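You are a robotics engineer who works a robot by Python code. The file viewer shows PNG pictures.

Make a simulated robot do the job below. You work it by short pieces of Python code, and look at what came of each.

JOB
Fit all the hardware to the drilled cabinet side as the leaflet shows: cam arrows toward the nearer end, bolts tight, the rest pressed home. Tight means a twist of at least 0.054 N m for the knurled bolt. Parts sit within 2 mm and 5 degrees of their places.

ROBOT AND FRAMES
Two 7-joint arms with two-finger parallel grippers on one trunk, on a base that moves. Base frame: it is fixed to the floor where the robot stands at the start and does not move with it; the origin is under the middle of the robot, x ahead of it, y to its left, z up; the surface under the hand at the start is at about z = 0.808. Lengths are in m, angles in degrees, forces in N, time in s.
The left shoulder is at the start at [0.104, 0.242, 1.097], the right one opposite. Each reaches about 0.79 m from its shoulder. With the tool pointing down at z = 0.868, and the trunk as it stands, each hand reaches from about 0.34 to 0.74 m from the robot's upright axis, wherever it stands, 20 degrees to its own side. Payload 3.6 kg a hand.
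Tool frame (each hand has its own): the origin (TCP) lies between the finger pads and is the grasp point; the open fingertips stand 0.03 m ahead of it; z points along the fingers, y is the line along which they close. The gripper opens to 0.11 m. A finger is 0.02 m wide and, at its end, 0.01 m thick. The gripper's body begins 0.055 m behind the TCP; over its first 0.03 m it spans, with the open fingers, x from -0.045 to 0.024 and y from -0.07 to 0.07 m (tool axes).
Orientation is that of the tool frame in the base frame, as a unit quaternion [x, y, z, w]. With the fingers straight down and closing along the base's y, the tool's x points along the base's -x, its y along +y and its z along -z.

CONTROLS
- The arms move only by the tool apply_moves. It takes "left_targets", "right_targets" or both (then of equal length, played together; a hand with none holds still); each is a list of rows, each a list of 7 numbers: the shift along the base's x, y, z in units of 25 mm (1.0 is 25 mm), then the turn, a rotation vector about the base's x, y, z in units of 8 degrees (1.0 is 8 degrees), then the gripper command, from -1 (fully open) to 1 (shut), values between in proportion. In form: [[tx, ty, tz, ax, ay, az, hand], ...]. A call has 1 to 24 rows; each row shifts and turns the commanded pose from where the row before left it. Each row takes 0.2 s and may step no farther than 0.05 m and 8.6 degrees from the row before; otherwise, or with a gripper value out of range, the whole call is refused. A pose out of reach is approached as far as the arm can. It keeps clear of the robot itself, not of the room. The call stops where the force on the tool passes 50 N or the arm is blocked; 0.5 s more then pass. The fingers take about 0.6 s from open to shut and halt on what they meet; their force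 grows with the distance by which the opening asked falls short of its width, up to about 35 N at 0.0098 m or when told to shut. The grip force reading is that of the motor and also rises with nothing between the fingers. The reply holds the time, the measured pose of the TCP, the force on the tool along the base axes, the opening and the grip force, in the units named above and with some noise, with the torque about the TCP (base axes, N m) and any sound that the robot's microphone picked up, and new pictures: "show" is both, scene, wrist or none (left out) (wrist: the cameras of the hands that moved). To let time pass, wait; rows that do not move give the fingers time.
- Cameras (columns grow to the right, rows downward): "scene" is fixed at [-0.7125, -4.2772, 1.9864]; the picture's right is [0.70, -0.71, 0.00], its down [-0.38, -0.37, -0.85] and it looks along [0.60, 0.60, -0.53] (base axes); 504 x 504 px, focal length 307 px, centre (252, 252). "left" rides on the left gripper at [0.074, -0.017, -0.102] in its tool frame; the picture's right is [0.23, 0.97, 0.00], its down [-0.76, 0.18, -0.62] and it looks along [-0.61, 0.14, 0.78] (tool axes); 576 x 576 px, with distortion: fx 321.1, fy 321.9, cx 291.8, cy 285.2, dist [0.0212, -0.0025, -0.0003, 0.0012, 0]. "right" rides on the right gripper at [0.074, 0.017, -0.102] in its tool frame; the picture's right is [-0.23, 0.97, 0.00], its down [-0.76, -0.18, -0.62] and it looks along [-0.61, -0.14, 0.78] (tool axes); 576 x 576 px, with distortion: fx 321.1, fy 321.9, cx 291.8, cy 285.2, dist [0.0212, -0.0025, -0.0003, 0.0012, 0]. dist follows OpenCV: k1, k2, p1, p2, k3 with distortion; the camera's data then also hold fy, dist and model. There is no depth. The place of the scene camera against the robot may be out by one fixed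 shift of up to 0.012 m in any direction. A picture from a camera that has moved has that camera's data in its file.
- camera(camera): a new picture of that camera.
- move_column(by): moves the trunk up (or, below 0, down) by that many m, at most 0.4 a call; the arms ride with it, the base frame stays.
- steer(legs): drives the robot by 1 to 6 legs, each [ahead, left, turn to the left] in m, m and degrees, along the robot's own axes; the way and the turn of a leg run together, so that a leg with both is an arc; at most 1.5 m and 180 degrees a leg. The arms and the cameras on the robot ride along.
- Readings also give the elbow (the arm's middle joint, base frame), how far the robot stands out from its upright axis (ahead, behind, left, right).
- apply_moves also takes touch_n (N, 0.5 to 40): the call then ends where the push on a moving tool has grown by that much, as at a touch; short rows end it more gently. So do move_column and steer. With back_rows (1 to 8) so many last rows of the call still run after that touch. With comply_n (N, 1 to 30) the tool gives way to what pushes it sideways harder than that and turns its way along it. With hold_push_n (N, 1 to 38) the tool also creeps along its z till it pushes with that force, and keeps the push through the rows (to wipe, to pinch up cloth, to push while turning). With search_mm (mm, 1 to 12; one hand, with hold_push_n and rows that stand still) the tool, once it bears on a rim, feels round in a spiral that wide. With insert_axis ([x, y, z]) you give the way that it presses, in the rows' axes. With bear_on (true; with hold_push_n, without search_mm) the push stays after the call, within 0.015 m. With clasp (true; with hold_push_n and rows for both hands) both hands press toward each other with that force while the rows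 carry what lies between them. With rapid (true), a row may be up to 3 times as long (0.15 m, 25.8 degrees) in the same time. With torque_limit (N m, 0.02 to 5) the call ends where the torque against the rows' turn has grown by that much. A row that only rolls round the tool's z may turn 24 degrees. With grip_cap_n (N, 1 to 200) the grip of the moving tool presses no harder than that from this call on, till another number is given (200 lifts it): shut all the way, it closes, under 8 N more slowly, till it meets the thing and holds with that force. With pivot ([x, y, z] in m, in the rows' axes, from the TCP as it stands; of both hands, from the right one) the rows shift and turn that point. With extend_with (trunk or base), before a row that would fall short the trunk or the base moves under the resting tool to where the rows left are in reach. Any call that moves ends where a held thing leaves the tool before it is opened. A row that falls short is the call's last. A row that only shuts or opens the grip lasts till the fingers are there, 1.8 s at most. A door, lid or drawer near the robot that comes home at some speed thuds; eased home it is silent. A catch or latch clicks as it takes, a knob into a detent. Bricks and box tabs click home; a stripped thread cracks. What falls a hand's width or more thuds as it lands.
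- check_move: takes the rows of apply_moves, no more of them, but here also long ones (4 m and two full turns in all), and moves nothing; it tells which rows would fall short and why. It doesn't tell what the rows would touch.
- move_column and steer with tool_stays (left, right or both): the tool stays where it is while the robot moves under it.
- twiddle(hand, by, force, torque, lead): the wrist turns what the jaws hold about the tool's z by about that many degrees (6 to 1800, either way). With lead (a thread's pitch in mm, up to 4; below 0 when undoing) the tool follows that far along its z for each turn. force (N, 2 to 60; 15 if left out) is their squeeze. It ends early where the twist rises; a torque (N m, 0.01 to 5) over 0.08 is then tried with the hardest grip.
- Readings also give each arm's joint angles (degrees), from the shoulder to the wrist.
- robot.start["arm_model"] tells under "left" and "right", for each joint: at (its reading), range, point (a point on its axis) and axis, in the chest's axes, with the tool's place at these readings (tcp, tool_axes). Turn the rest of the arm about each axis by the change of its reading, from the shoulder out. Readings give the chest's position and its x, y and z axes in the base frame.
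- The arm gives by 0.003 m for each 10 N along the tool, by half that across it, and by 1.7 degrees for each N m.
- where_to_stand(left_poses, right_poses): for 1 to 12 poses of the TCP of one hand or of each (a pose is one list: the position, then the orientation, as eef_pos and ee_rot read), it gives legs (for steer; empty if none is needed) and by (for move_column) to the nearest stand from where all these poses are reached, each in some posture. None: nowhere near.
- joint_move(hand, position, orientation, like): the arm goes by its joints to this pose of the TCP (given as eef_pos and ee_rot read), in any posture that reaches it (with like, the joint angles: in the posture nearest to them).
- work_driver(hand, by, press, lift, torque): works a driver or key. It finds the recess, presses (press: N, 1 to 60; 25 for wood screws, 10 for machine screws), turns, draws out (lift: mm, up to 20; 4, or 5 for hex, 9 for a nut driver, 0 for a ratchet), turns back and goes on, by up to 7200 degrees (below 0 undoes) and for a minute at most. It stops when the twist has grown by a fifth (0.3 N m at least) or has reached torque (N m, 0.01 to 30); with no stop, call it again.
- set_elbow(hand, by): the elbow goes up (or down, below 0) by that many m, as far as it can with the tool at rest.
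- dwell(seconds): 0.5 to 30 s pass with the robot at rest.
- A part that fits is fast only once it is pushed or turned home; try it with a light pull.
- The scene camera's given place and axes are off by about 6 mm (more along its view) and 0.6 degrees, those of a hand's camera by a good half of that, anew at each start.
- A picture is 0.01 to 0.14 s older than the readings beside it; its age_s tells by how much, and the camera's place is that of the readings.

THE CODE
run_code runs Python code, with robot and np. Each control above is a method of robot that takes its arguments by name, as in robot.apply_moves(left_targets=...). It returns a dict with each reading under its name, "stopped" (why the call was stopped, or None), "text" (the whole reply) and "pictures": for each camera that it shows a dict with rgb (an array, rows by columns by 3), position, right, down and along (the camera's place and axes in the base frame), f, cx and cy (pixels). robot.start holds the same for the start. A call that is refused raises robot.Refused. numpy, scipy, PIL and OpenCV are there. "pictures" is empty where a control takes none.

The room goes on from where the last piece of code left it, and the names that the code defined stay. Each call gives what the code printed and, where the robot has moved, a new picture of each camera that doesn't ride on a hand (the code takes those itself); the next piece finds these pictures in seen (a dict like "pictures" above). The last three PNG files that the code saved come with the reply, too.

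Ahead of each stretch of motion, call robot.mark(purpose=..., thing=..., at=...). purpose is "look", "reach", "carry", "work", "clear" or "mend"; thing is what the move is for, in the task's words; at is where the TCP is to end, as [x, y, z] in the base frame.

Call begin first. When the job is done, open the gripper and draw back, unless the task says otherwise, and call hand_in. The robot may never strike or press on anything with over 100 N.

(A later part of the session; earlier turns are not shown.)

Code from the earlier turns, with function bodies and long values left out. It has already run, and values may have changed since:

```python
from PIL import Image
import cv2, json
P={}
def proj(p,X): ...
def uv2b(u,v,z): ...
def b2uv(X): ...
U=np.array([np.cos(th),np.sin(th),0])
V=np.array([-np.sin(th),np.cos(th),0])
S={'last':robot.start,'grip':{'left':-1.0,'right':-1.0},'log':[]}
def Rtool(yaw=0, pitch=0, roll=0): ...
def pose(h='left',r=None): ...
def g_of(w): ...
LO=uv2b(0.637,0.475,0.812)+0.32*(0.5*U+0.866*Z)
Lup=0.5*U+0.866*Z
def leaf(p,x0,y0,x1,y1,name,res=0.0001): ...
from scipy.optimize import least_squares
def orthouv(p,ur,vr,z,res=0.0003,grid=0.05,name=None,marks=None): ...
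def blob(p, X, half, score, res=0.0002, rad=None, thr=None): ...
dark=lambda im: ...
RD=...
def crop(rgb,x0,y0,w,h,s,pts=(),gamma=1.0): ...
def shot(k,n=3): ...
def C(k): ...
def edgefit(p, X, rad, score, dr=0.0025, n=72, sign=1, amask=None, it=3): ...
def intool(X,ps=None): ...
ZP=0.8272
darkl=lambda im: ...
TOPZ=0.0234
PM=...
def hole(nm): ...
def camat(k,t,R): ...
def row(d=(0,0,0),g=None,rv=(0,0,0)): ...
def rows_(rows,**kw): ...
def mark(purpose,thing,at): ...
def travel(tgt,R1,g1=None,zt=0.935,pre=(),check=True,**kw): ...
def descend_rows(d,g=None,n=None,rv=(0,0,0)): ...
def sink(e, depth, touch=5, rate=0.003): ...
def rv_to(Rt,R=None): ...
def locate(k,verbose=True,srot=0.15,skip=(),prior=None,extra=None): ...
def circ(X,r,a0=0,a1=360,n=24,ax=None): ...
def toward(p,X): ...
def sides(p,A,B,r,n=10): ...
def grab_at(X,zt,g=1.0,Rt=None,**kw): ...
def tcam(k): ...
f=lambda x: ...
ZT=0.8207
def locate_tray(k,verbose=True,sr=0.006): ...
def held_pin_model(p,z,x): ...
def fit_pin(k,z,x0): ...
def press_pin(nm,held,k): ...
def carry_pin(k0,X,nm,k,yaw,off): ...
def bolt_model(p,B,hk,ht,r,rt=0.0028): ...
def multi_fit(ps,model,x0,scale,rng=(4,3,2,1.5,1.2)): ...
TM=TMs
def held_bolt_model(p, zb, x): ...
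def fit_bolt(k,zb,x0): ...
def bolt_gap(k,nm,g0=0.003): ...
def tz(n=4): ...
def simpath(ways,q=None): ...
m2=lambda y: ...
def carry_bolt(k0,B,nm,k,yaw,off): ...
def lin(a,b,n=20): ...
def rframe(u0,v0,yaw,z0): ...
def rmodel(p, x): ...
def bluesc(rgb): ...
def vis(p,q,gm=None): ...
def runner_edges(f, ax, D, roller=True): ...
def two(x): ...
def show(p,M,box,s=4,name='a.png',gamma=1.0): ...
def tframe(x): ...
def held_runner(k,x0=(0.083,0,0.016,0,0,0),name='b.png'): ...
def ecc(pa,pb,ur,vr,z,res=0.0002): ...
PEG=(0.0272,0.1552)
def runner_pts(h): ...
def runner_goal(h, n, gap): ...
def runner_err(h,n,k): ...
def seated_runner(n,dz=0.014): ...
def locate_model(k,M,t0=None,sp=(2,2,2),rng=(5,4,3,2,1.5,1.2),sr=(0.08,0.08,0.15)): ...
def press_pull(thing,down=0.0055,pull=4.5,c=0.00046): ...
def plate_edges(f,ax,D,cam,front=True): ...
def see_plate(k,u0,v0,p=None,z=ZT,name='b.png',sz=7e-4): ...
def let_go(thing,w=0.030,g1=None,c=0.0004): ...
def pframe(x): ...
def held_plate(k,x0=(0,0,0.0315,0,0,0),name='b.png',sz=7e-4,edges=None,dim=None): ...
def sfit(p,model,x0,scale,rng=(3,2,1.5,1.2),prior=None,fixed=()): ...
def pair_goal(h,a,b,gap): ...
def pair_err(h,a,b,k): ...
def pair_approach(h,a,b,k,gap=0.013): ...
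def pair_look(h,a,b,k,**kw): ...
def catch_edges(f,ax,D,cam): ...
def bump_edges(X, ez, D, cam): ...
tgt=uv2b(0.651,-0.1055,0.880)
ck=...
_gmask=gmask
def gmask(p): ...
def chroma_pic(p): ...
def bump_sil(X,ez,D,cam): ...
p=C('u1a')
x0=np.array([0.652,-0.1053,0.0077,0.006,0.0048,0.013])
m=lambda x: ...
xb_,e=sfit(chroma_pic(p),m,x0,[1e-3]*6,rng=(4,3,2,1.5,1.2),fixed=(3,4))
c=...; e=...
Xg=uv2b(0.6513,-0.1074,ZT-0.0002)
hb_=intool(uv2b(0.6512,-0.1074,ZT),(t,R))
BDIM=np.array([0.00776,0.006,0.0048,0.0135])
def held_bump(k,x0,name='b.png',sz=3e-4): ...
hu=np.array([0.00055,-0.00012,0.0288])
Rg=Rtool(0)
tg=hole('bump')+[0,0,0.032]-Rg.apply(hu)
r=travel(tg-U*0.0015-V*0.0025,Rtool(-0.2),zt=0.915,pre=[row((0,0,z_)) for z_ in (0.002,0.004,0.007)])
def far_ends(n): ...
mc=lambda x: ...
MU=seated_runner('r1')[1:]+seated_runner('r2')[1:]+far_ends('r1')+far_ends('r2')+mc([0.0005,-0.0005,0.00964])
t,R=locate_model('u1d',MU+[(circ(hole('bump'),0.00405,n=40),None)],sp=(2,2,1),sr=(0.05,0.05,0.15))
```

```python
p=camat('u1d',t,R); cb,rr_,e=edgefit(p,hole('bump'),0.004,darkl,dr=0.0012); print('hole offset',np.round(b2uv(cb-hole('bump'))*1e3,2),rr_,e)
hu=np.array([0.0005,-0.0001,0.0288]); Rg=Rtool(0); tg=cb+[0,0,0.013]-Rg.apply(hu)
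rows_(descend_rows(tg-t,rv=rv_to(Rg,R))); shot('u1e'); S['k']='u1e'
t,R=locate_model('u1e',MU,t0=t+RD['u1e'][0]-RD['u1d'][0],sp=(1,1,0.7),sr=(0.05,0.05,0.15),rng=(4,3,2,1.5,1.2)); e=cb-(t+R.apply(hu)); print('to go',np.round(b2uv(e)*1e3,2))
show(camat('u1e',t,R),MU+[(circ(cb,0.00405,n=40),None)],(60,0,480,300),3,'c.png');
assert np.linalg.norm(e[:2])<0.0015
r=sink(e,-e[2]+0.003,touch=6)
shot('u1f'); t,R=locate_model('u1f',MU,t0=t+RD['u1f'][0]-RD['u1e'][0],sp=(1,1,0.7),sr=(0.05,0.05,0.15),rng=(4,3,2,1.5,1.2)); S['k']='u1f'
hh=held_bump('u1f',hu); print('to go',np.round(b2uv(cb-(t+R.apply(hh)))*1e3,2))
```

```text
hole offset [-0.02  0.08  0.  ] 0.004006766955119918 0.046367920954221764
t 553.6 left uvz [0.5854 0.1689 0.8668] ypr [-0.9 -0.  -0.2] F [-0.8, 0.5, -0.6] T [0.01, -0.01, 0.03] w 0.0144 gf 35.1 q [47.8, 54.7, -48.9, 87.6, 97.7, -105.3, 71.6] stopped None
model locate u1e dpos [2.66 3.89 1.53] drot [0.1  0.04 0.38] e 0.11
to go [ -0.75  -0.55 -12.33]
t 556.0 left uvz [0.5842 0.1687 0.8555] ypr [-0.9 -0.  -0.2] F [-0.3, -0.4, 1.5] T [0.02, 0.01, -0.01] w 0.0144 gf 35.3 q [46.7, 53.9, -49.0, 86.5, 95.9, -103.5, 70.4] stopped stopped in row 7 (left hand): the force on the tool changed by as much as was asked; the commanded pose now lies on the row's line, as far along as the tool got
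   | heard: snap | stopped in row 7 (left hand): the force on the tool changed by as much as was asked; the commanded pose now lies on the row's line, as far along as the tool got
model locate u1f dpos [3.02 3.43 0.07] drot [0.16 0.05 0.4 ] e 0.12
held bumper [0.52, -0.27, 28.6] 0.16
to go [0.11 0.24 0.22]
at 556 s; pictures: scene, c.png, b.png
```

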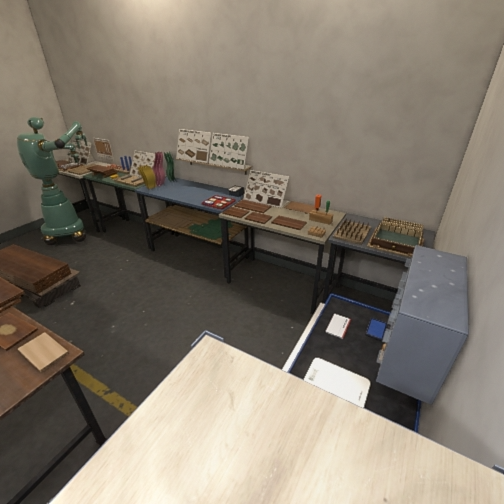

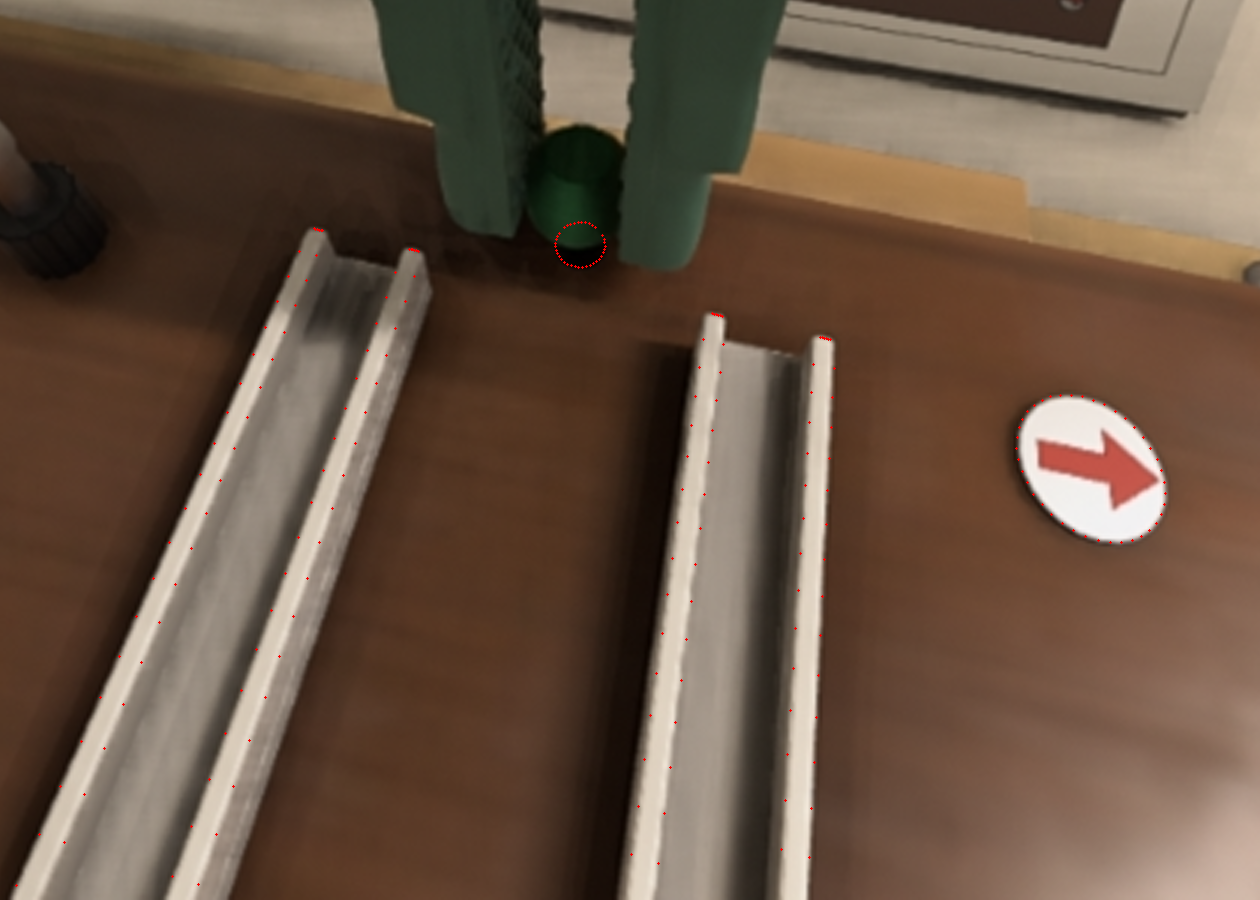

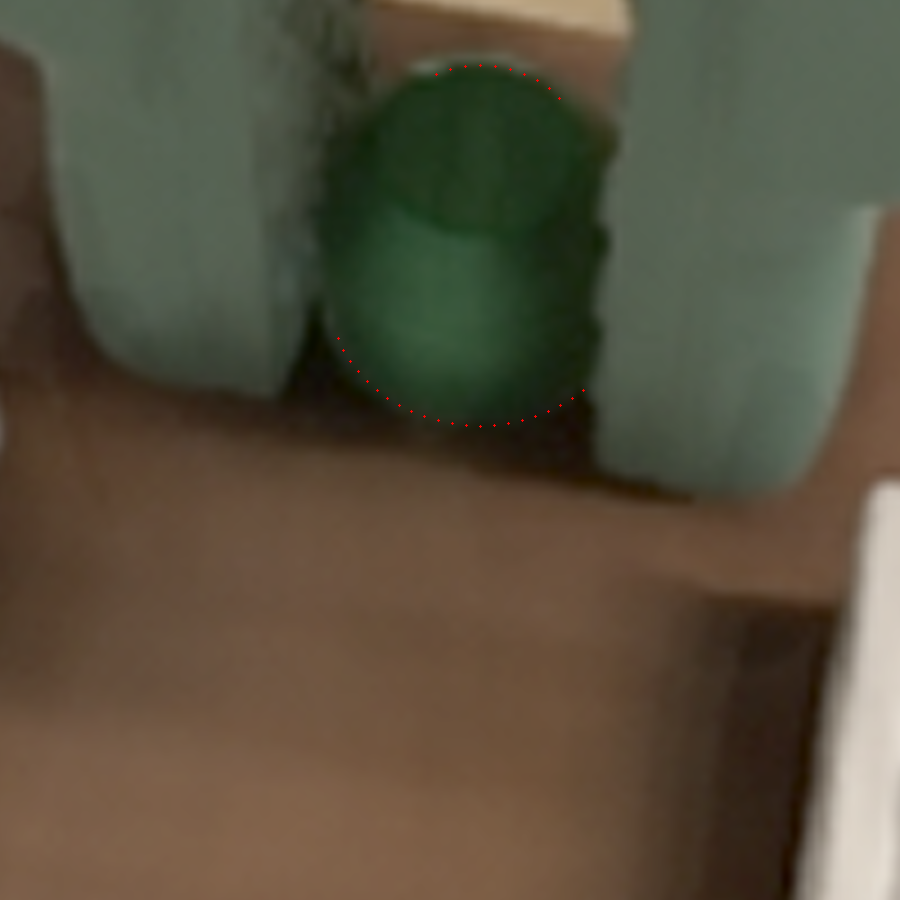

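```python
r=press_pull('bumper',down=0.0045,pull=2.5)
shot('u1g'); hh=held_bump('u1g',hu)
```

```text
t 557.2 left uvz [0.5842 0.1687 0.8555] ypr [-0.9  0.1 -0.2] F [-1.9, -0.3, 10.0] T [0.02, 0.03, 0.02] w 0.0144 gf 35.0 q [46.7, 53.8, -49.0, 86.3, 95.8, -103.4, 70.2] stopped None
   | left_mean force: [-2.22, 0.14, 10.04]
t 558.5 left uvz [0.5844 0.1688 0.8555] ypr [-0.9 -0.1 -0.2] F [-1.0, -0.6, -5.0] T [0.07, -0.02, -0.02] w 0.0144 gf 35.3 q [46.7, 54.0, -49.0, 86.6, 96.0, -103.5, 70.4] stopped None
   | left_mean force: [-0.49, -0.62, -3.57]
sank 0.0 under 10.04 rose 0.0 under -3.57
held bumper [0.67, 0.05, 28.54] 0.16
at 559 s; pictures: scene, b.png
```

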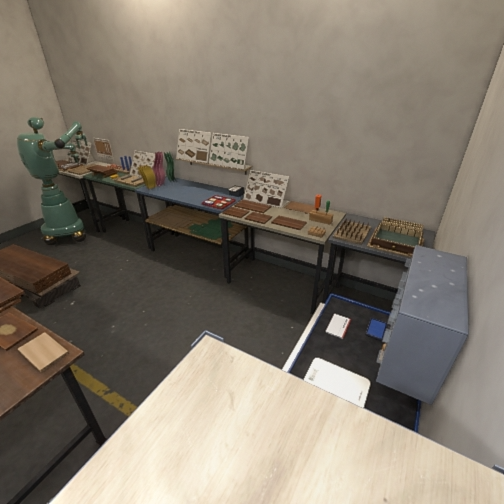

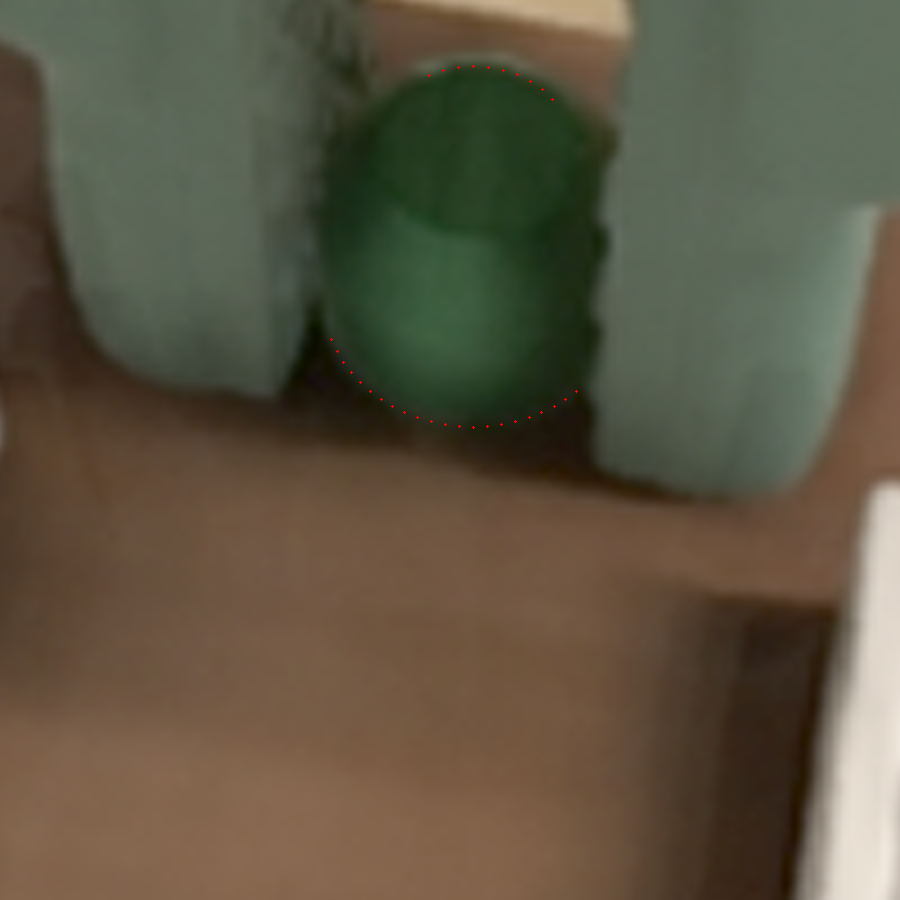

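```python
def leafpt(x,y): return LO-V*x*0.0003-Lup*y*0.0003
box=(420,760,880,1020); best=[]
for k in P:
    if k not in RD: continue
    try: p=camat(k,*P[k]['loc']) if 'loc' in P[k] else C(k)
    except Exception: continue
    pts=np.array([leafpt(x,y) for x in np.linspace(460,720,6) for y in np.linspace(800,950,5)])
    if ((pts-p['position'])@p['along']).min()<0.02: continue
    fr=vis(p,pts).mean(); a=proj(p,[leafpt(680,880),leafpt(690,880),leafpt(680,890)]); sc=min(np.linalg.norm(a[1]-a[0]),np.linalg.norm(a[2]-a[0]))/3
    if fr>0.45: best.append((round(sc,2),round(fr,2),k))
best.sort(reverse=True); print(best[:12])
ims=[]
for sc,fr,k in best[:3]+[(0,0,'L1')]:
    p=camat(k,*P[k]['loc']) if 'loc' in P[k] else C(k); im=leaf(p,*box,None,res=0.00018); ims.append((255*(im/255.)**0.6).astype(np.uint8))
Image.fromarray(np.vstack([np.hstack(ims[:2]),np.hstack(ims[2:])])).save('a.png')
```

```text
[(np.float64(1.48), np.float64(1.0), 'L1'), (np.float64(0.71), np.float64(0.5), 'left0')]
Traceback (most recent call last):
  File "code165", line 15, in <module>
    Image.fromarray(np.vstack([np.hstack(ims[:2]),np.hstack(ims[2:])])).save('a.png')
                    ~~~~~~~~~^^^^^^^^^^^^^^^^^^^^^^^^^^^^^^^^^^^^^^^^^
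ValueError: all the input array dimensions except for the concatenation axis must match exactly, but along dimension 1, the array at index 0 has size 1534 and the array at index 1 has size 767
at 559 s; pictures: none, as the robot has not moved
```

```python
im=leaf(P['L1'],420,760,880,1020,None,res=0.00009); Image.fromarray((255*(im/255.)**0.55).astype(np.uint8)).save('a.png')
im=leaf(P['L2'],1030,180,1370,470,None,res=0.00008); Image.fromarray((255*(im/255.)**0.7).astype(np.uint8)).save('b.png')
im=leaf(camat('b2i',*P['b2i']['loc']),600,760,900,1020,None,res=0.00008); Image.fromarray((255*(im/255.)**0.55).astype(np.uint8)).save('c.png')
```

```text
at 559 s; pictures: a.png, b.png, c.png
```

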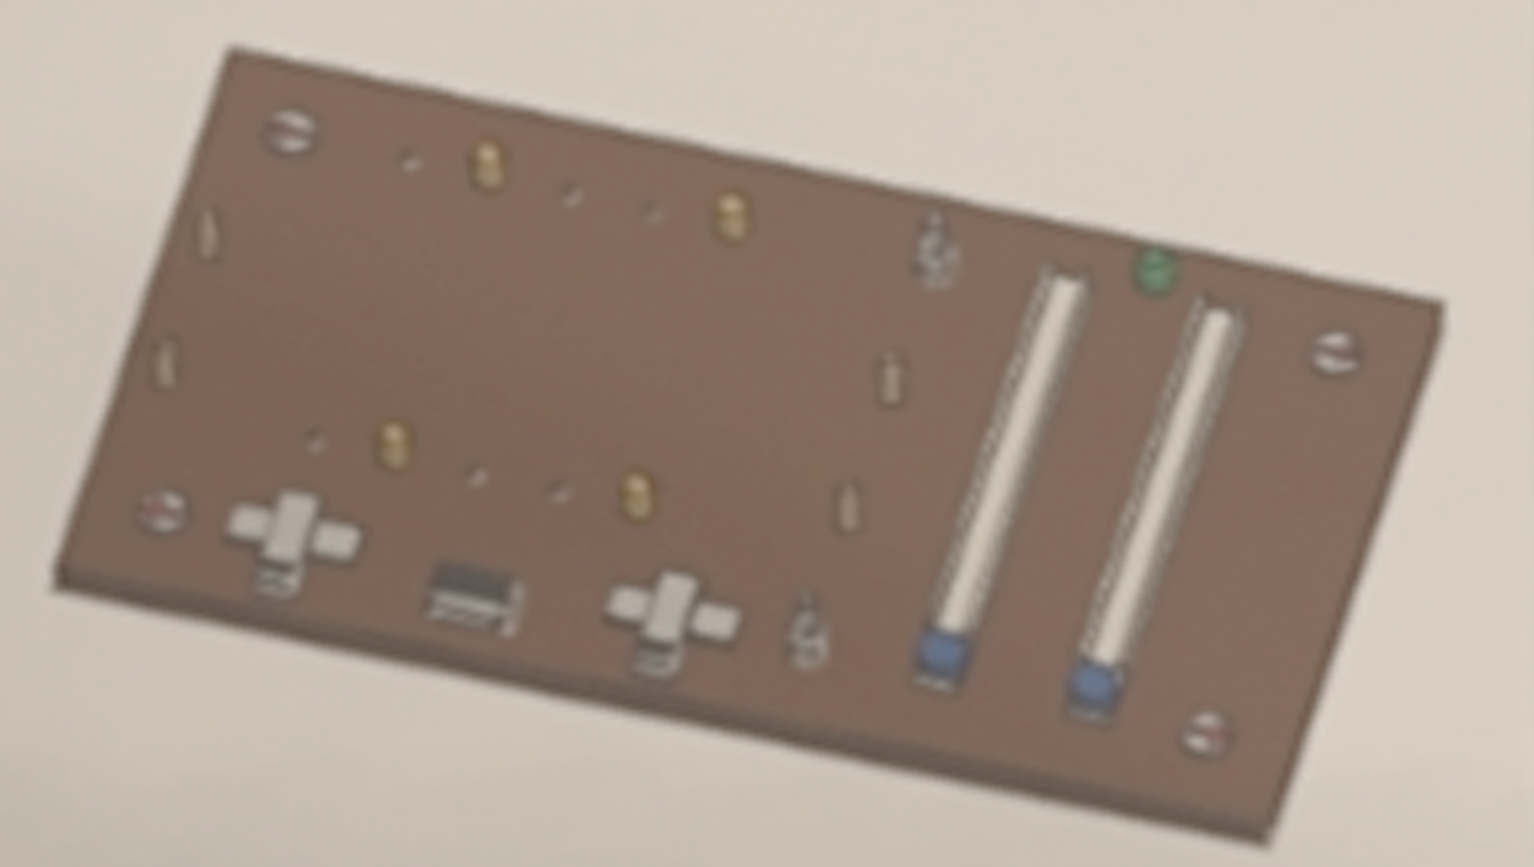

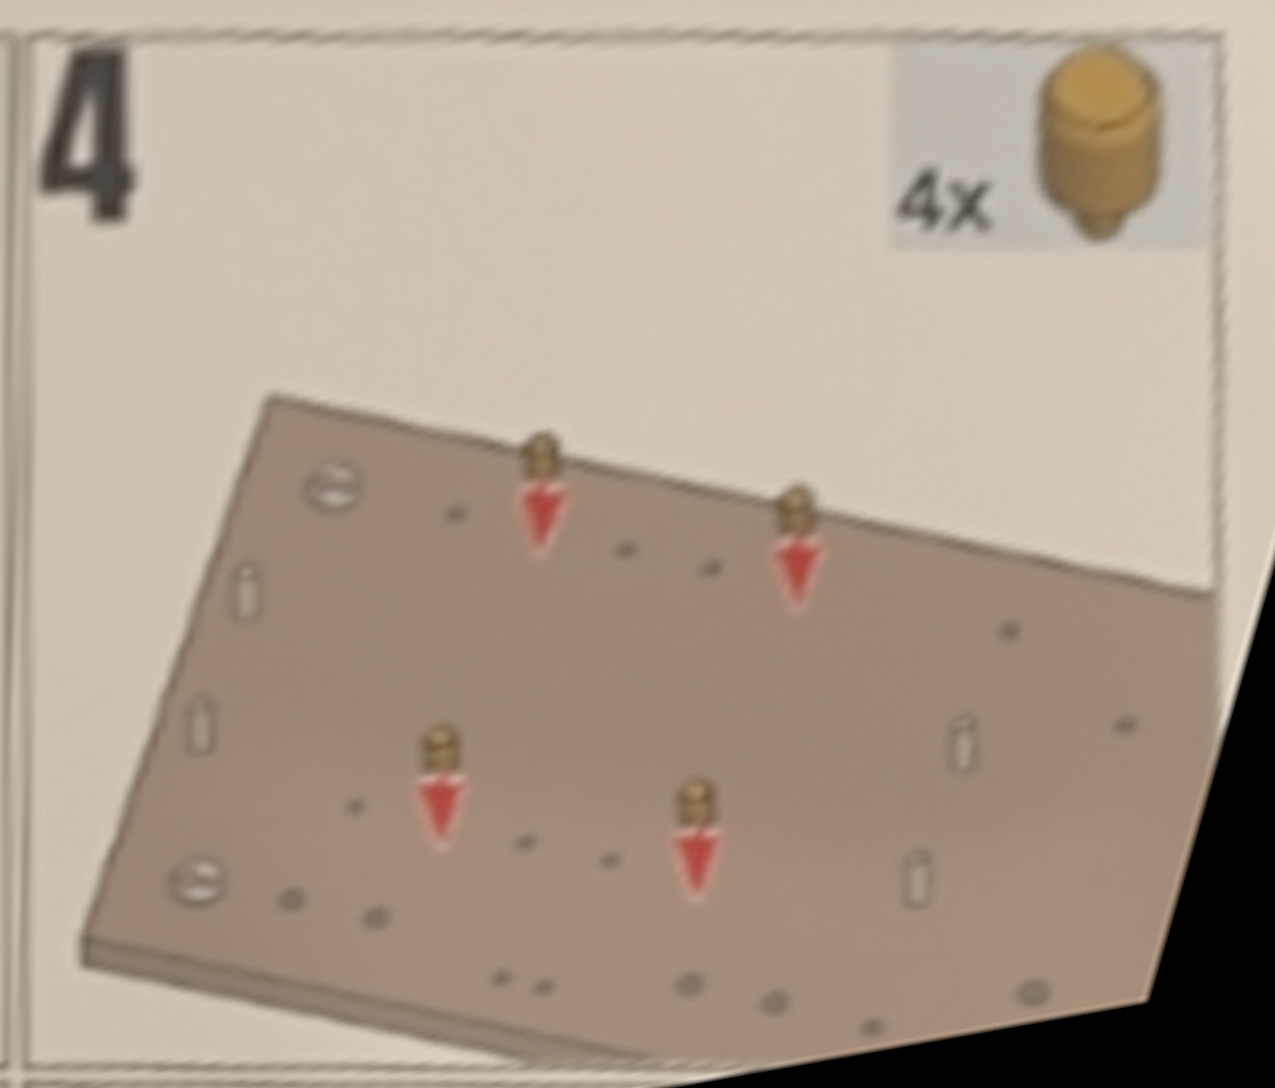

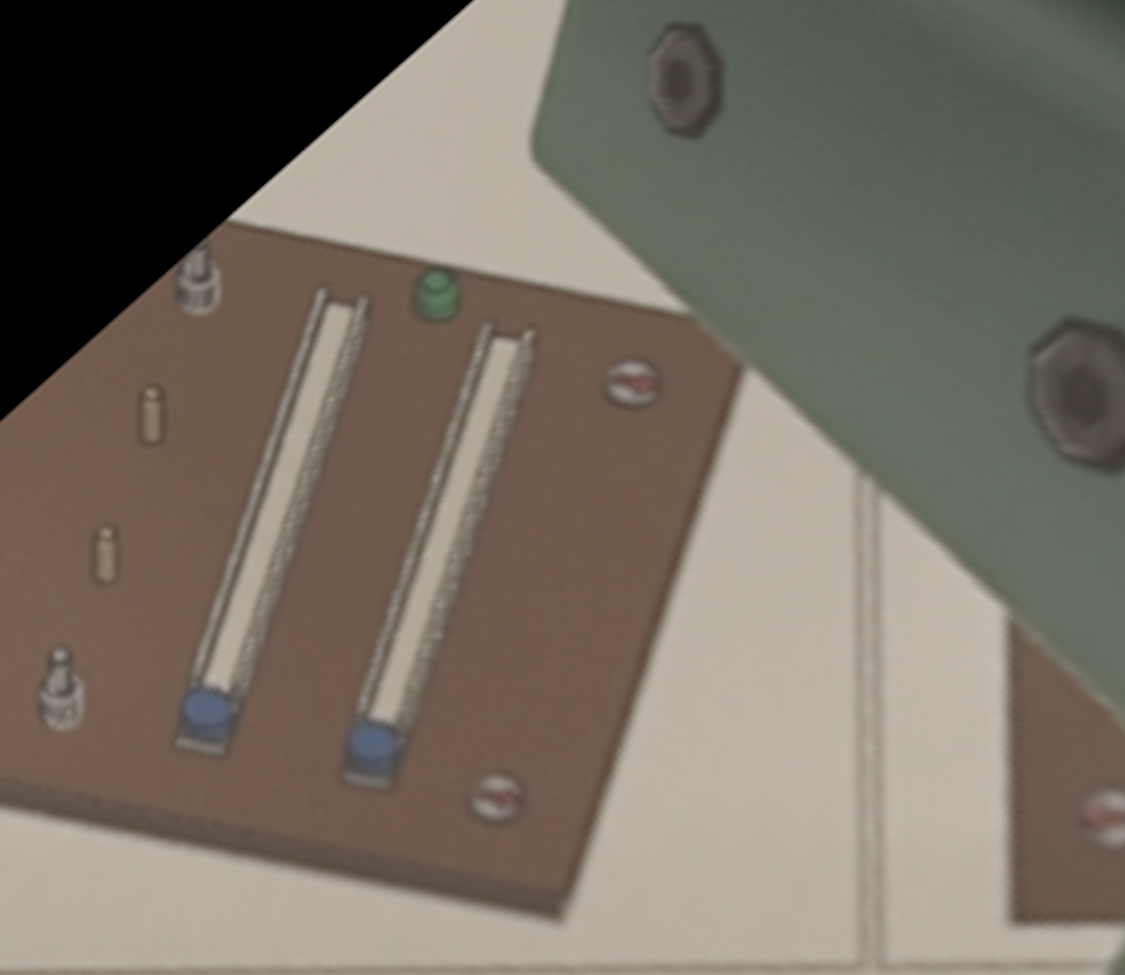

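```python
let_go('bumper',w=0.023)
tgt=uv2b(0.40,0.27,1.06); mark('clear','cabinet side',tgt)
r=travel(tgt,Rtool(0),-1.0,zt=0.93); print(r['left_elbow'])
shot('end'); Image.fromarray(P['end']['rgb'].astype(np.uint8)[::-1,::-1]).resize((1152,1152),Image.LANCZOS).save('a.png')
t,R=locate('end'); print(list(P['end']['det']))
im=orthouv(camat('end',t,R),(0.33,0.62),(0.04,0.56),ZP,res=0.00035,grid=0,marks=[b2uv(hole(n)) for n in PM]); Image.fromarray(im).save('b.png')
```

```text
t 560.2 left uvz [0.5843 0.1693 0.8748] ypr [-0.9 -0.  -0.3] F [0.5, 0.2, 1.3] T [0.01, 0.01, -0.01] w 0.0235 gf 0.0 q [48.5, 55.4, -49.0, 88.7, 98.9, -106.3, 72.7] stopped None
t 562.5 left uvz [0.3993 0.2687 1.0593] ypr [0.4 0.  0.3] F [-0.4, 0.6, 0.5] T [0.02, -0.03, -0.02] w 0.1101 gf 0.0 q [52.7, 111.0, -49.0, 133.5, 128.3, -95.2, 71.5] stopped None
[0.0455, 0.4663, 1.2971]
locate end dpos [3.57 2.01 0.69] drot [0.   0.05 0.12] n 5 rms 0.11 {}
['pN1', 'pN3', 'pF3', 'pN4', 'pF4']
at 562 s; pictures: scene, a.png, b.png
```

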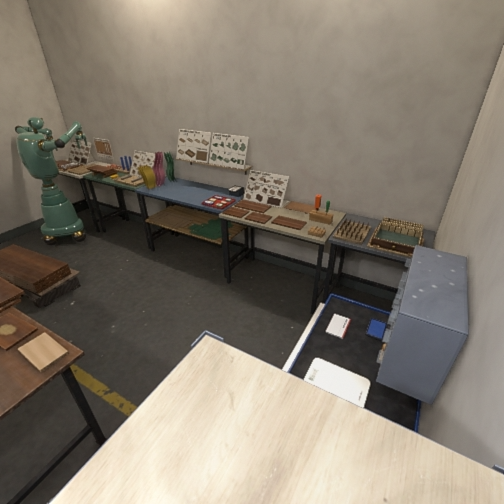

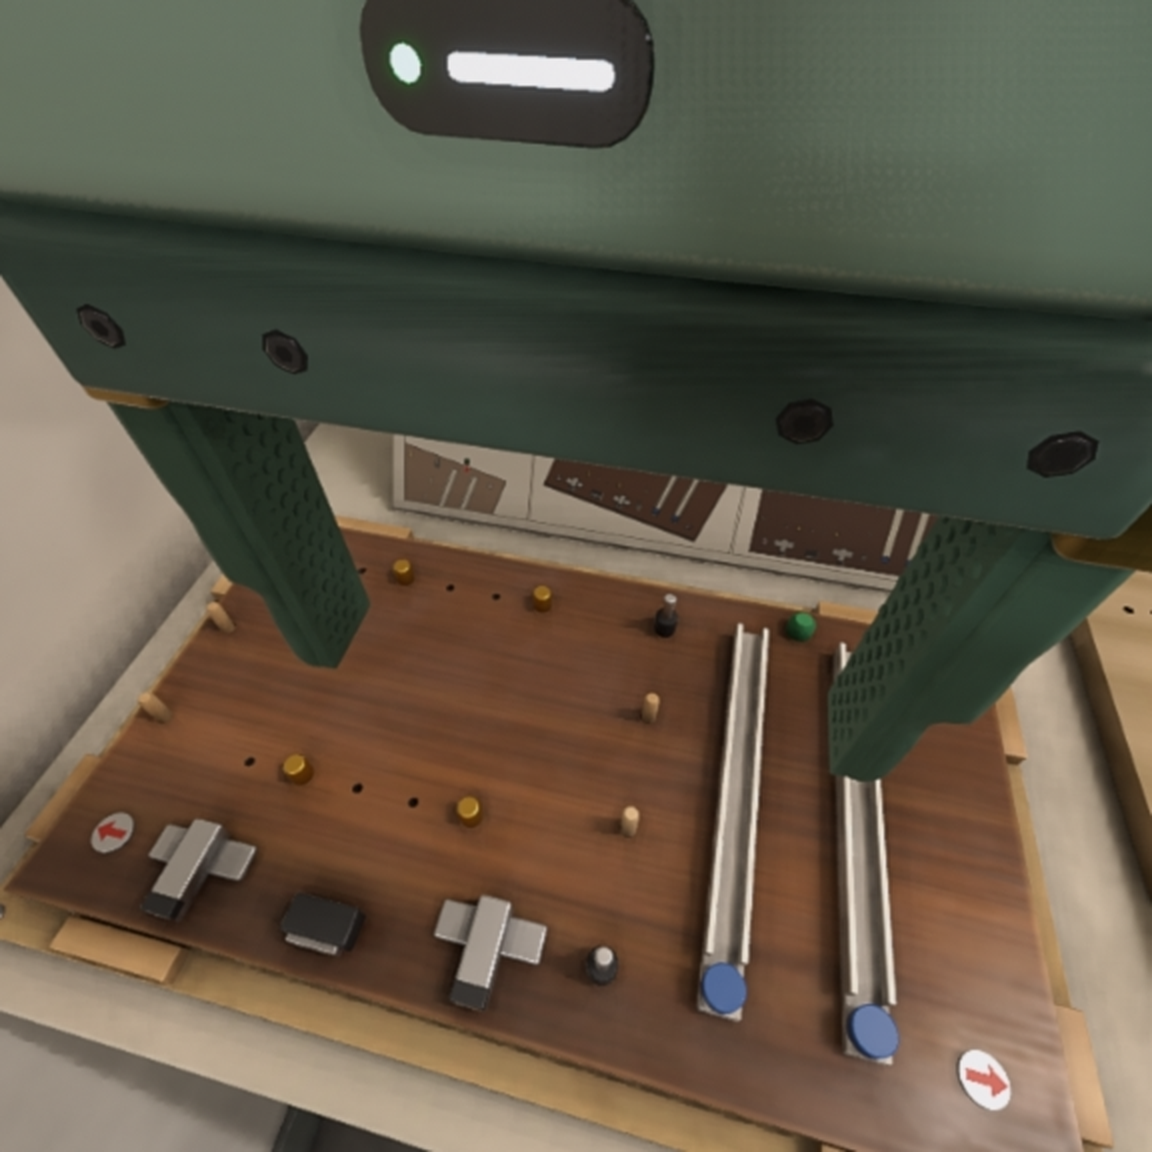

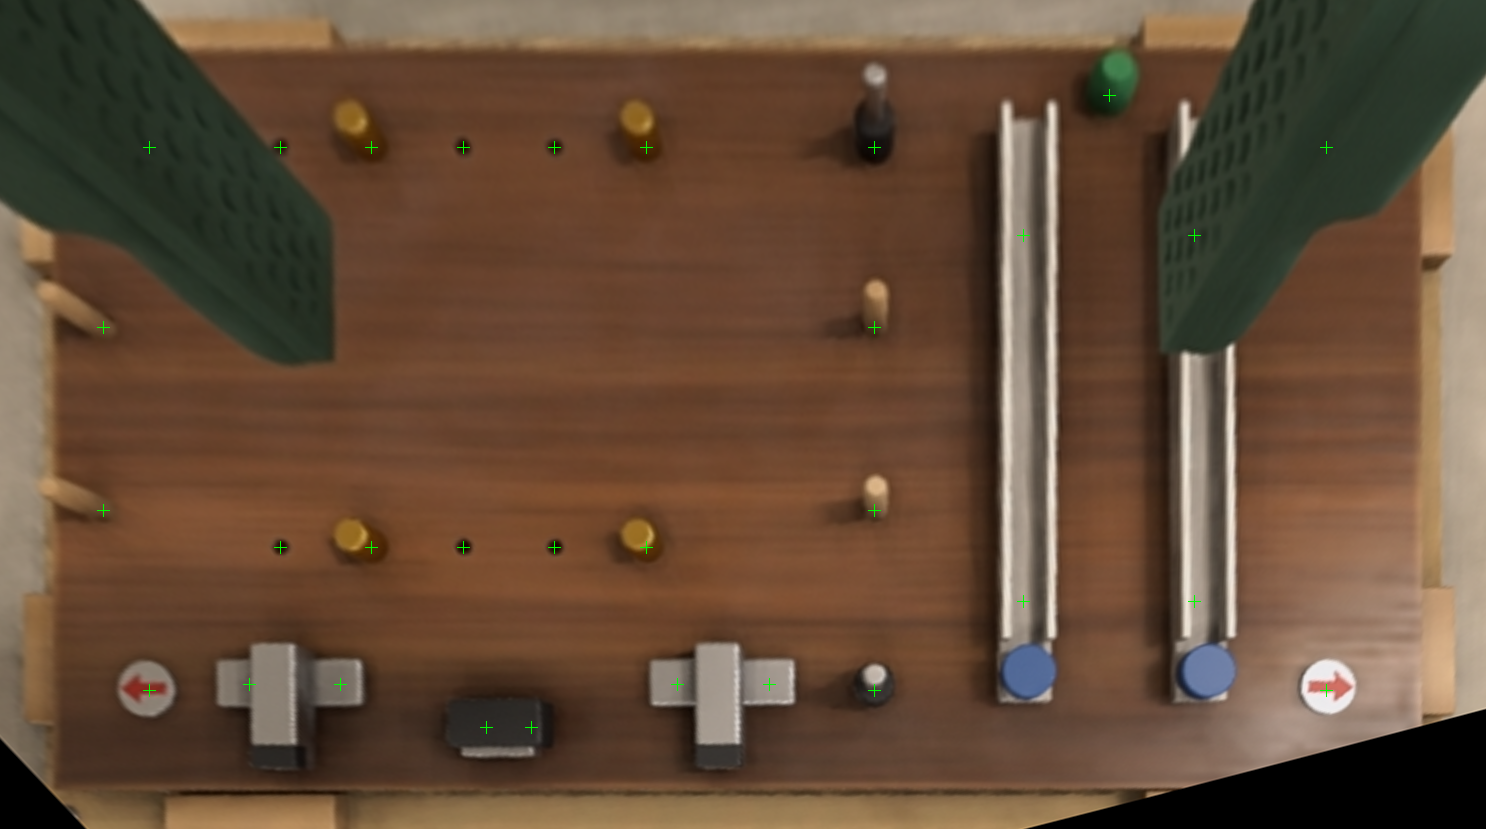

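```python
keys=[k for k in P if 'loc' in P[k]]
def arrow_angle(p,X):
    u,v,_=b2uv(X); res=0.00008; im=orthouv(p,(u-0.012,u+0.012),(v-0.012,v+0.012),ZP+0.0015,res,grid=0).astype(float)
    red=(im[...,0]-im[...,1])/(im[...,0]+im[...,1]+1); white=cv2.morphologyEx((red<0.08).astype(np.uint8),cv2.MORPH_OPEN,np.ones((5,5)))
    ys,xs=np.nonzero(white); disc=np.zeros_like(white); cv2.fillConvexPoly(disc,cv2.convexHull(np.c_[xs,ys].astype(np.int32)),1); disc=cv2.erode(disc,np.ones((7,7)))
    w=np.clip((red-0.08)/0.2,0,1)*disc; Y,Xx=np.mgrid[:w.shape[0],:w.shape[1]]; cx,cy=(w*Xx).sum()/w.sum(),(w*Y).sum()/w.sum(); d=np.stack([Xx-cx,Y-cy],-1)
    Cv=np.einsum('ij,ijk,ijl->kl',w,d,d); a=np.linalg.eigh(Cv)[1][:,1]
    s_=d@a; n_=d@np.array([-a[1],a[0]]); a=a*np.sign((w*s_*n_**2).sum())
    return np.degrees(np.arctan2(-a[0],-a[1])),im.astype(np.uint8)
ims=[]
for nm in ('cNL','cFL','cNR','cFR'):
    got=0
    for k in keys[::-1]:
        p=camat(k,*P[k]['loc']); X=hole(nm)
        if (X-p['position'])@p['along']<0.03 or np.linalg.norm(X-p['position'])>0.45 or not vis(p,circ(X,0.012,n=16)).all(): continue
        a,im=arrow_angle(p,X); print(nm,k,round(a,1),'dist',round(float(np.linalg.norm(X-p['position'])),2)); got+=1
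        if got==1: ims.append(im)
        if got==2: break
Image.fromarray(np.hstack(ims)).save('a.png')
p=camat('end',*P['end']['loc'])
for nm in ('dLN','dLF','dMN','dMF'):
    m=lambda x:[(q,None) for q in sides(p,hole(nm)+U*x[0]+V*x[1]+[0,0,0.003],hole(nm)+U*x[2]+V*x[3]+[0,0,0.021],0.0038,12)]+[(circ(hole(nm)+U*x[2]+V*x[3]+[0,0,0.0226],0.0033,toward(p,hole(nm))+110,toward(p,hole(nm))+250,10),None)]
    x,e=sfit(p,m,np.zeros(4),[1e-3]*4,rng=(2,1.5,1.2),prior=(np.zeros(4),np.array([3e-4,3e-4,2e-3,2e-3]))); print(nm,'top off',np.round(x[2:]*1e3,2),'lean deg',round(float(np.degrees(np.linalg.norm(x[2:]-x[:2])/0.018)),1))
```

```text
cNL end 89.1 dist 0.42
cNL k1f 89.1 dist 0.21
cFL n3h 90.0 dist 0.18
cFL n3e 89.8 dist 0.18
cNR end -93.7 dist 0.37
cNR c4c 108.8 dist 0.29
cFR u1f -89.2 dist 0.15
cFR u1e -89.3 dist 0.17
dLN top off [ 0.01 -0.68] lean deg 2.0
dLF top off [-0.34  0.06] lean deg 0.4
dMN top off [ 0.34 -0.64] lean deg 1.4
dMF top off [ 0.15 -0.66] lean deg 1.4
at 562 s; pictures: a.png
```

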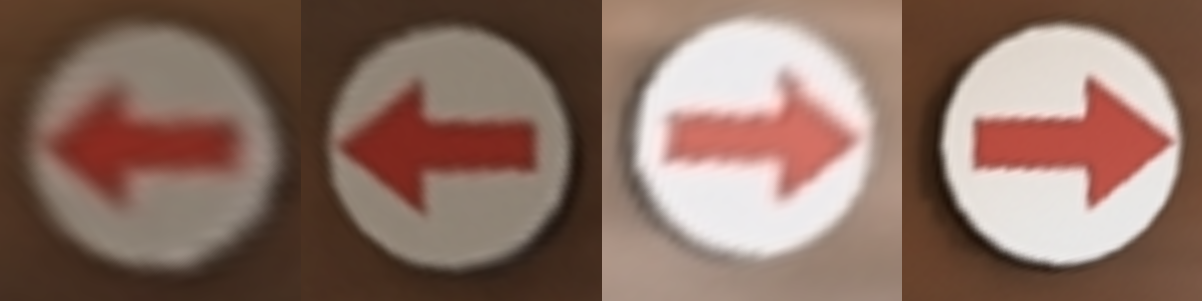

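```python
def arrow_edges(X,ang):
    e1=np.cos(np.radians(ang))*U+np.sin(np.radians(ang))*V; e2=np.cross([0,0,1.],e1); f=lambda a,b:X+a*1e-3*e1+b*1e-3*e2
    return [(lin(f(-6,s_*2.1),f(1.2,s_*2.1),14),s_*e2) for s_ in (1,-1)]+[(lin(f(3,s_*4.8),f(8,s_*0.8),10),s_*e2) for s_ in (1,-1)]+[(lin(f(2.1,s_*2.9),f(2.1,s_*4.6),4),-e1) for s_ in (1,-1)]+[(lin(f(-6.8,-1.3),f(-6.8,1.3),5),-e1)]
ims=[]
for nm,a0,ks_ in (('cNR',-90,None),('cFR',-90,['u1f']),('cNL',90,['end'])):
    for k in ks_ or [k for k in keys[::-1]]:
        p=camat(k,*P[k]['loc']); X=hole(nm)+[0,0,0.0015]
        if (X-p['position'])@p['along']<0.03 or np.linalg.norm(X-p['position'])>0.45 or not vis(p,circ(X,0.008,n=16)).all(): continue
        q=dict(p); q['rgb']=np.dstack([p['rgb'][...,1]]*3); q['gm']=np.zeros((576,576),bool)
        x,e=sfit(q,lambda x:arrow_edges(X+U*x[0]+V*x[1],x[2]),[0,0,a0],[1e-3,1e-3,1],rng=(2,1.5,1.2,1)); print(nm,k,np.round(x*[1e3,1e3,1],2),round(e,2))
        if nm=='cNR' and len(ims)<5: u,v,_=b2uv(X); ims.append(orthouv(p,(u-0.012,u+0.012),(v-0.012,v+0.012),ZP+0.0015,0.00008,grid=0))
Image.fromarray(np.hstack(ims)).save('a.png')
```

```text
cNR end [ 1.010e+00  9.000e-02 -9.077e+01] 0.17
cNR c4c [ -2.8   -0.37 -89.94] 0.09
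cNR c3f [ 9.000e-02 -7.500e-01 -9.021e+01] 0.18
cNR c3c [  0.34  -0.92 -94.52] 0.22
cFR u1f [  0.58  -0.63 -89.35] 0.1
cNL end [ 0.37 -0.25 90.38] 0.1
at 562 s; pictures: a.png
```

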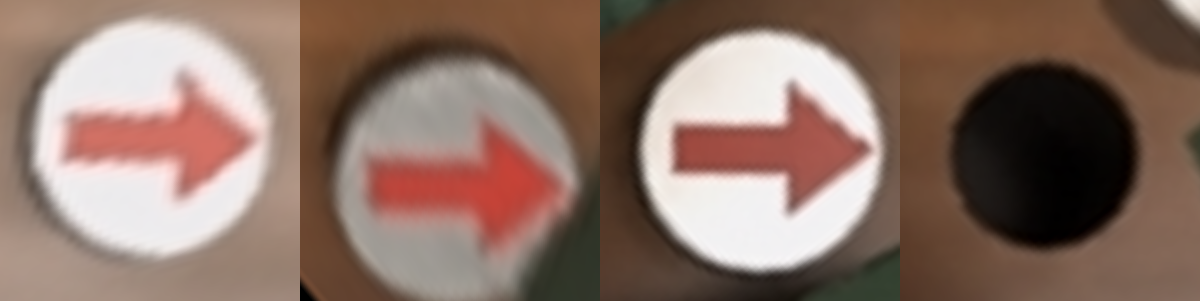

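```python
print('TOPZ',TOPZ)
order=list(P.keys())
for nm,first in (('cNL',None),('cFL',None),('cNR','c3f'),('cFR','c4f')):
    rays=[];used=[]
    for k in keys:
        if order.index(k)<order.index(first or 'c3a'): continue
        p=camat(k,*P[k]['loc']); X=hole(nm)+[0,0,0.002]
        if (X-p['position'])@p['along']<0.03 or np.linalg.norm(X-p['position'])>0.33 or vis(p,circ(X,0.0105,n=16)).mean()<0.75: continue
        q=dict(p); q['gm']=_gmask(p); q['rgb']=np.dstack([p['rgb'][...,2]]*3)
        x,e=sfit(q,lambda x:[(circ(X+U*x[0]+V*x[1],x[2],n=40),None)],[0,0,0.0096],[1e-3]*3,rng=(3,2,1.5,1.2))
        if e<0.15 and abs(x[2]-0.0096)<0.0005:
            d=b2uv(X-p['position']); rays.append((x[0],x[1],d[0]/-d[2],d[1]/-d[2])); used.append(k)
    A=np.array(rays); print(nm,len(A),used[:12])
    if len(A)>=2:
        M_=np.r_[np.c_[np.ones(len(A)),np.zeros(len(A)),A[:,2]],np.c_[np.zeros(len(A)),np.ones(len(A)),A[:,3]]]; y=np.r_[A[:,0],A[:,1]]*1e3
        so=least_squares(lambda z:M_@z-y,np.zeros(3),loss='soft_l1',f_scale=0.3); print('   offset',np.round(so.x[:2],2),'top height',round(2+so.x[2],2),'rms',round(float(np.sqrt((so.fun**2).mean())),2),'slope spread',np.round(A[:,2:].std(0),2))
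```

```text
TOPZ 0.0234
cNL 33 ['d1c', 'd1d', 'd1e', 'd1f', 'd1g', 'd1h', 'd1i', 'd1j', 'd1k', 'd1l', 'd1m', 'd1n']
   offset [ 0.14 -0.32] top height 1.89 rms 0.09 slope spread [0.22 0.28]
cFL 5 ['d1c', 'n3c', 'n3d', 'n3e', 'n3h']
   offset [-0.12 -0.3 ] top height 2.09 rms 0.03 slope spread [0.24 0.22]
cNR 2 ['c3f', 'c4c']
   offset [-0.6   0.07] top height 3.01 rms 0.13 slope spread [0.84 0.02]
cFR 8 ['c4f', 'n1a', 'n1cg', 'r1d', 'r2d', 'u1d', 'u1e', 'u1f']
   offset [ 1.12 -1.5 ] top height -0.54 rms 0.99 slope spread [0.53 0.59]
at 562 s; pictures: none, as the robot has not moved
```

```python
def disc(k,nm,p=None):
    p=p or camat(k,*P[k]['loc']); X=hole(nm)+[0,0,0.002]; q=dict(p); q['gm']=_gmask(p); q['rgb']=np.dstack([p['rgb'][...,2]]*3)
    x,e=sfit(q,lambda x:[(circ(X+U*x[0]+V*x[1],x[2],n=40),None)],[0,0,0.0096],[1e-3]*3,rng=(3,2,1.5,1.2)); d=b2uv(X-p['position'])
    print(nm,k,'off',np.round(x*1e3,2),'slope',np.round(d[:2]/-d[2],2),'e',round(e,2),list(P[k].get('det',{}))); return p
for k in ('c4f','r1d','r2d','u1d','u1e','u1f'): disc(k,'cFR')
for k in ('c3f','c4c'):
    p=disc(k,'cNR')
    for n in ('r2N','r1N'):
        if vis(p,circ(hole(n),0.006)).all(): c,rr_,e=edgefit(p,hole(n),0.005,darkl,dr=0.002); print('     ',n,np.round(b2uv(c-hole(n))*1e3,2),round(rr_*1e3,2))
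Me=seated_runner('r1')+seated_runner('r2')+far_ends('r1')+[(circ(hole(n),0.0025,n=20),None) for n in ('pN1','pN3','pN4','pF3','pF4')]
t1=P['end']['loc']; locate_model('end',Me,t0=t1[0],sp=(2,2,2),sr=(0.1,0.1,0.15),rng=(2,1.5,1.2)); disc('end','cNR'); disc('end','cNL')
ims=[]
for k,nm in (('c4c','cNR'),('c4f','cFR'),('c3f','cNR'),('r1d','cFR'),('k1e','cNL')):
    p=camat(k,*P[k]['loc']); c=np.clip(proj(p,hole(nm))[0].astype(int),30,546); ims.append(crop(P[k]['rgb'],c[0]-30,c[1]-30,60,60,5,gamma=0.6))
Image.fromarray(np.hstack(ims)).save('a.png')
```

```text
cFR c4f off [-0.05 -0.01  9.48] slope [-0.22 -0.56] e 0.09 ['r2F']
cFR r1d off [ 0.12 -0.37  9.69] slope [ 1.07 -0.54] e 0.08 ['r2N', 'r2F', 'h2b', 'pF1', 'pF3', 'pF4']
cFR r2d off [ 0.13 -0.34  9.69] slope [ 1.07 -0.19] e 0.1 ['pF3', 'pF4']
cFR u1d off [ 0.27 -0.45  9.55] slope [ 0.33 -0.36] e 0.08 []
cFR u1e off [ 0.27 -0.44  9.53] slope [ 0.38 -0.43] e 0.09 []
cFR u1f off [ 0.26 -0.44  9.54] slope [ 0.43 -0.47] e 0.1 []
cNR c3f off [-0.23 -0.59  9.62] slope [ 0.37 -0.47] e 0.08 ['cNR', 'r2N', 'r2F']
      r2N [ 0.09 -0.15  0.  ] 5.08
cNR c4c off [-1.92 -0.19  9.68] slope [-1.31 -0.44] e 0.11 ['cFR', 'r2F', 'bump']
model locate end dpos [2.88 1.85 0.79] drot [ 0.06 -0.01  0.04] e 0.1
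cNR end off [0.23 0.26 9.36] slope [ 0.15 -0.47] e 0.09 ['pN1', 'pN3', 'pF3', 'pN4', 'pF4']
cNL end off [ 0.13 -0.25  9.76] slope [0.15 0.76] e 0.11 ['pN1', 'pN3', 'pF3', 'pN4', 'pF4']
at 562 s; pictures: a.png
```

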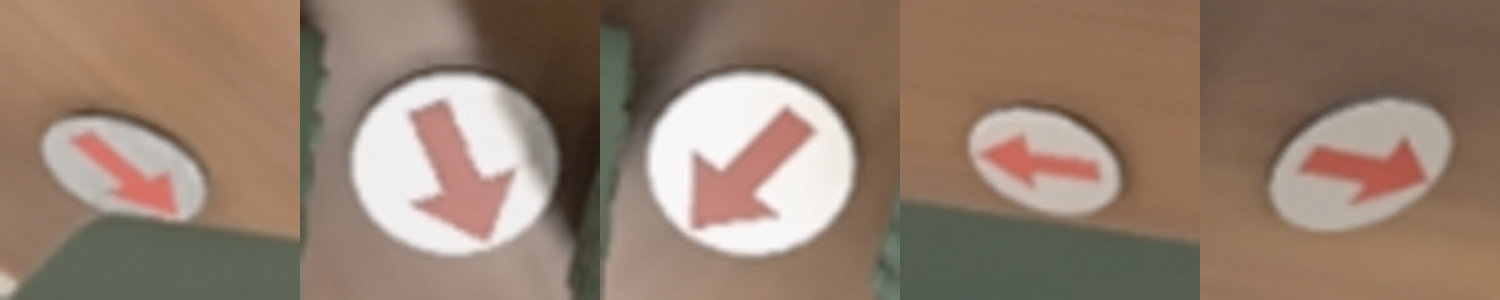

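Request:
hand_in()

```text
Handed in.
```

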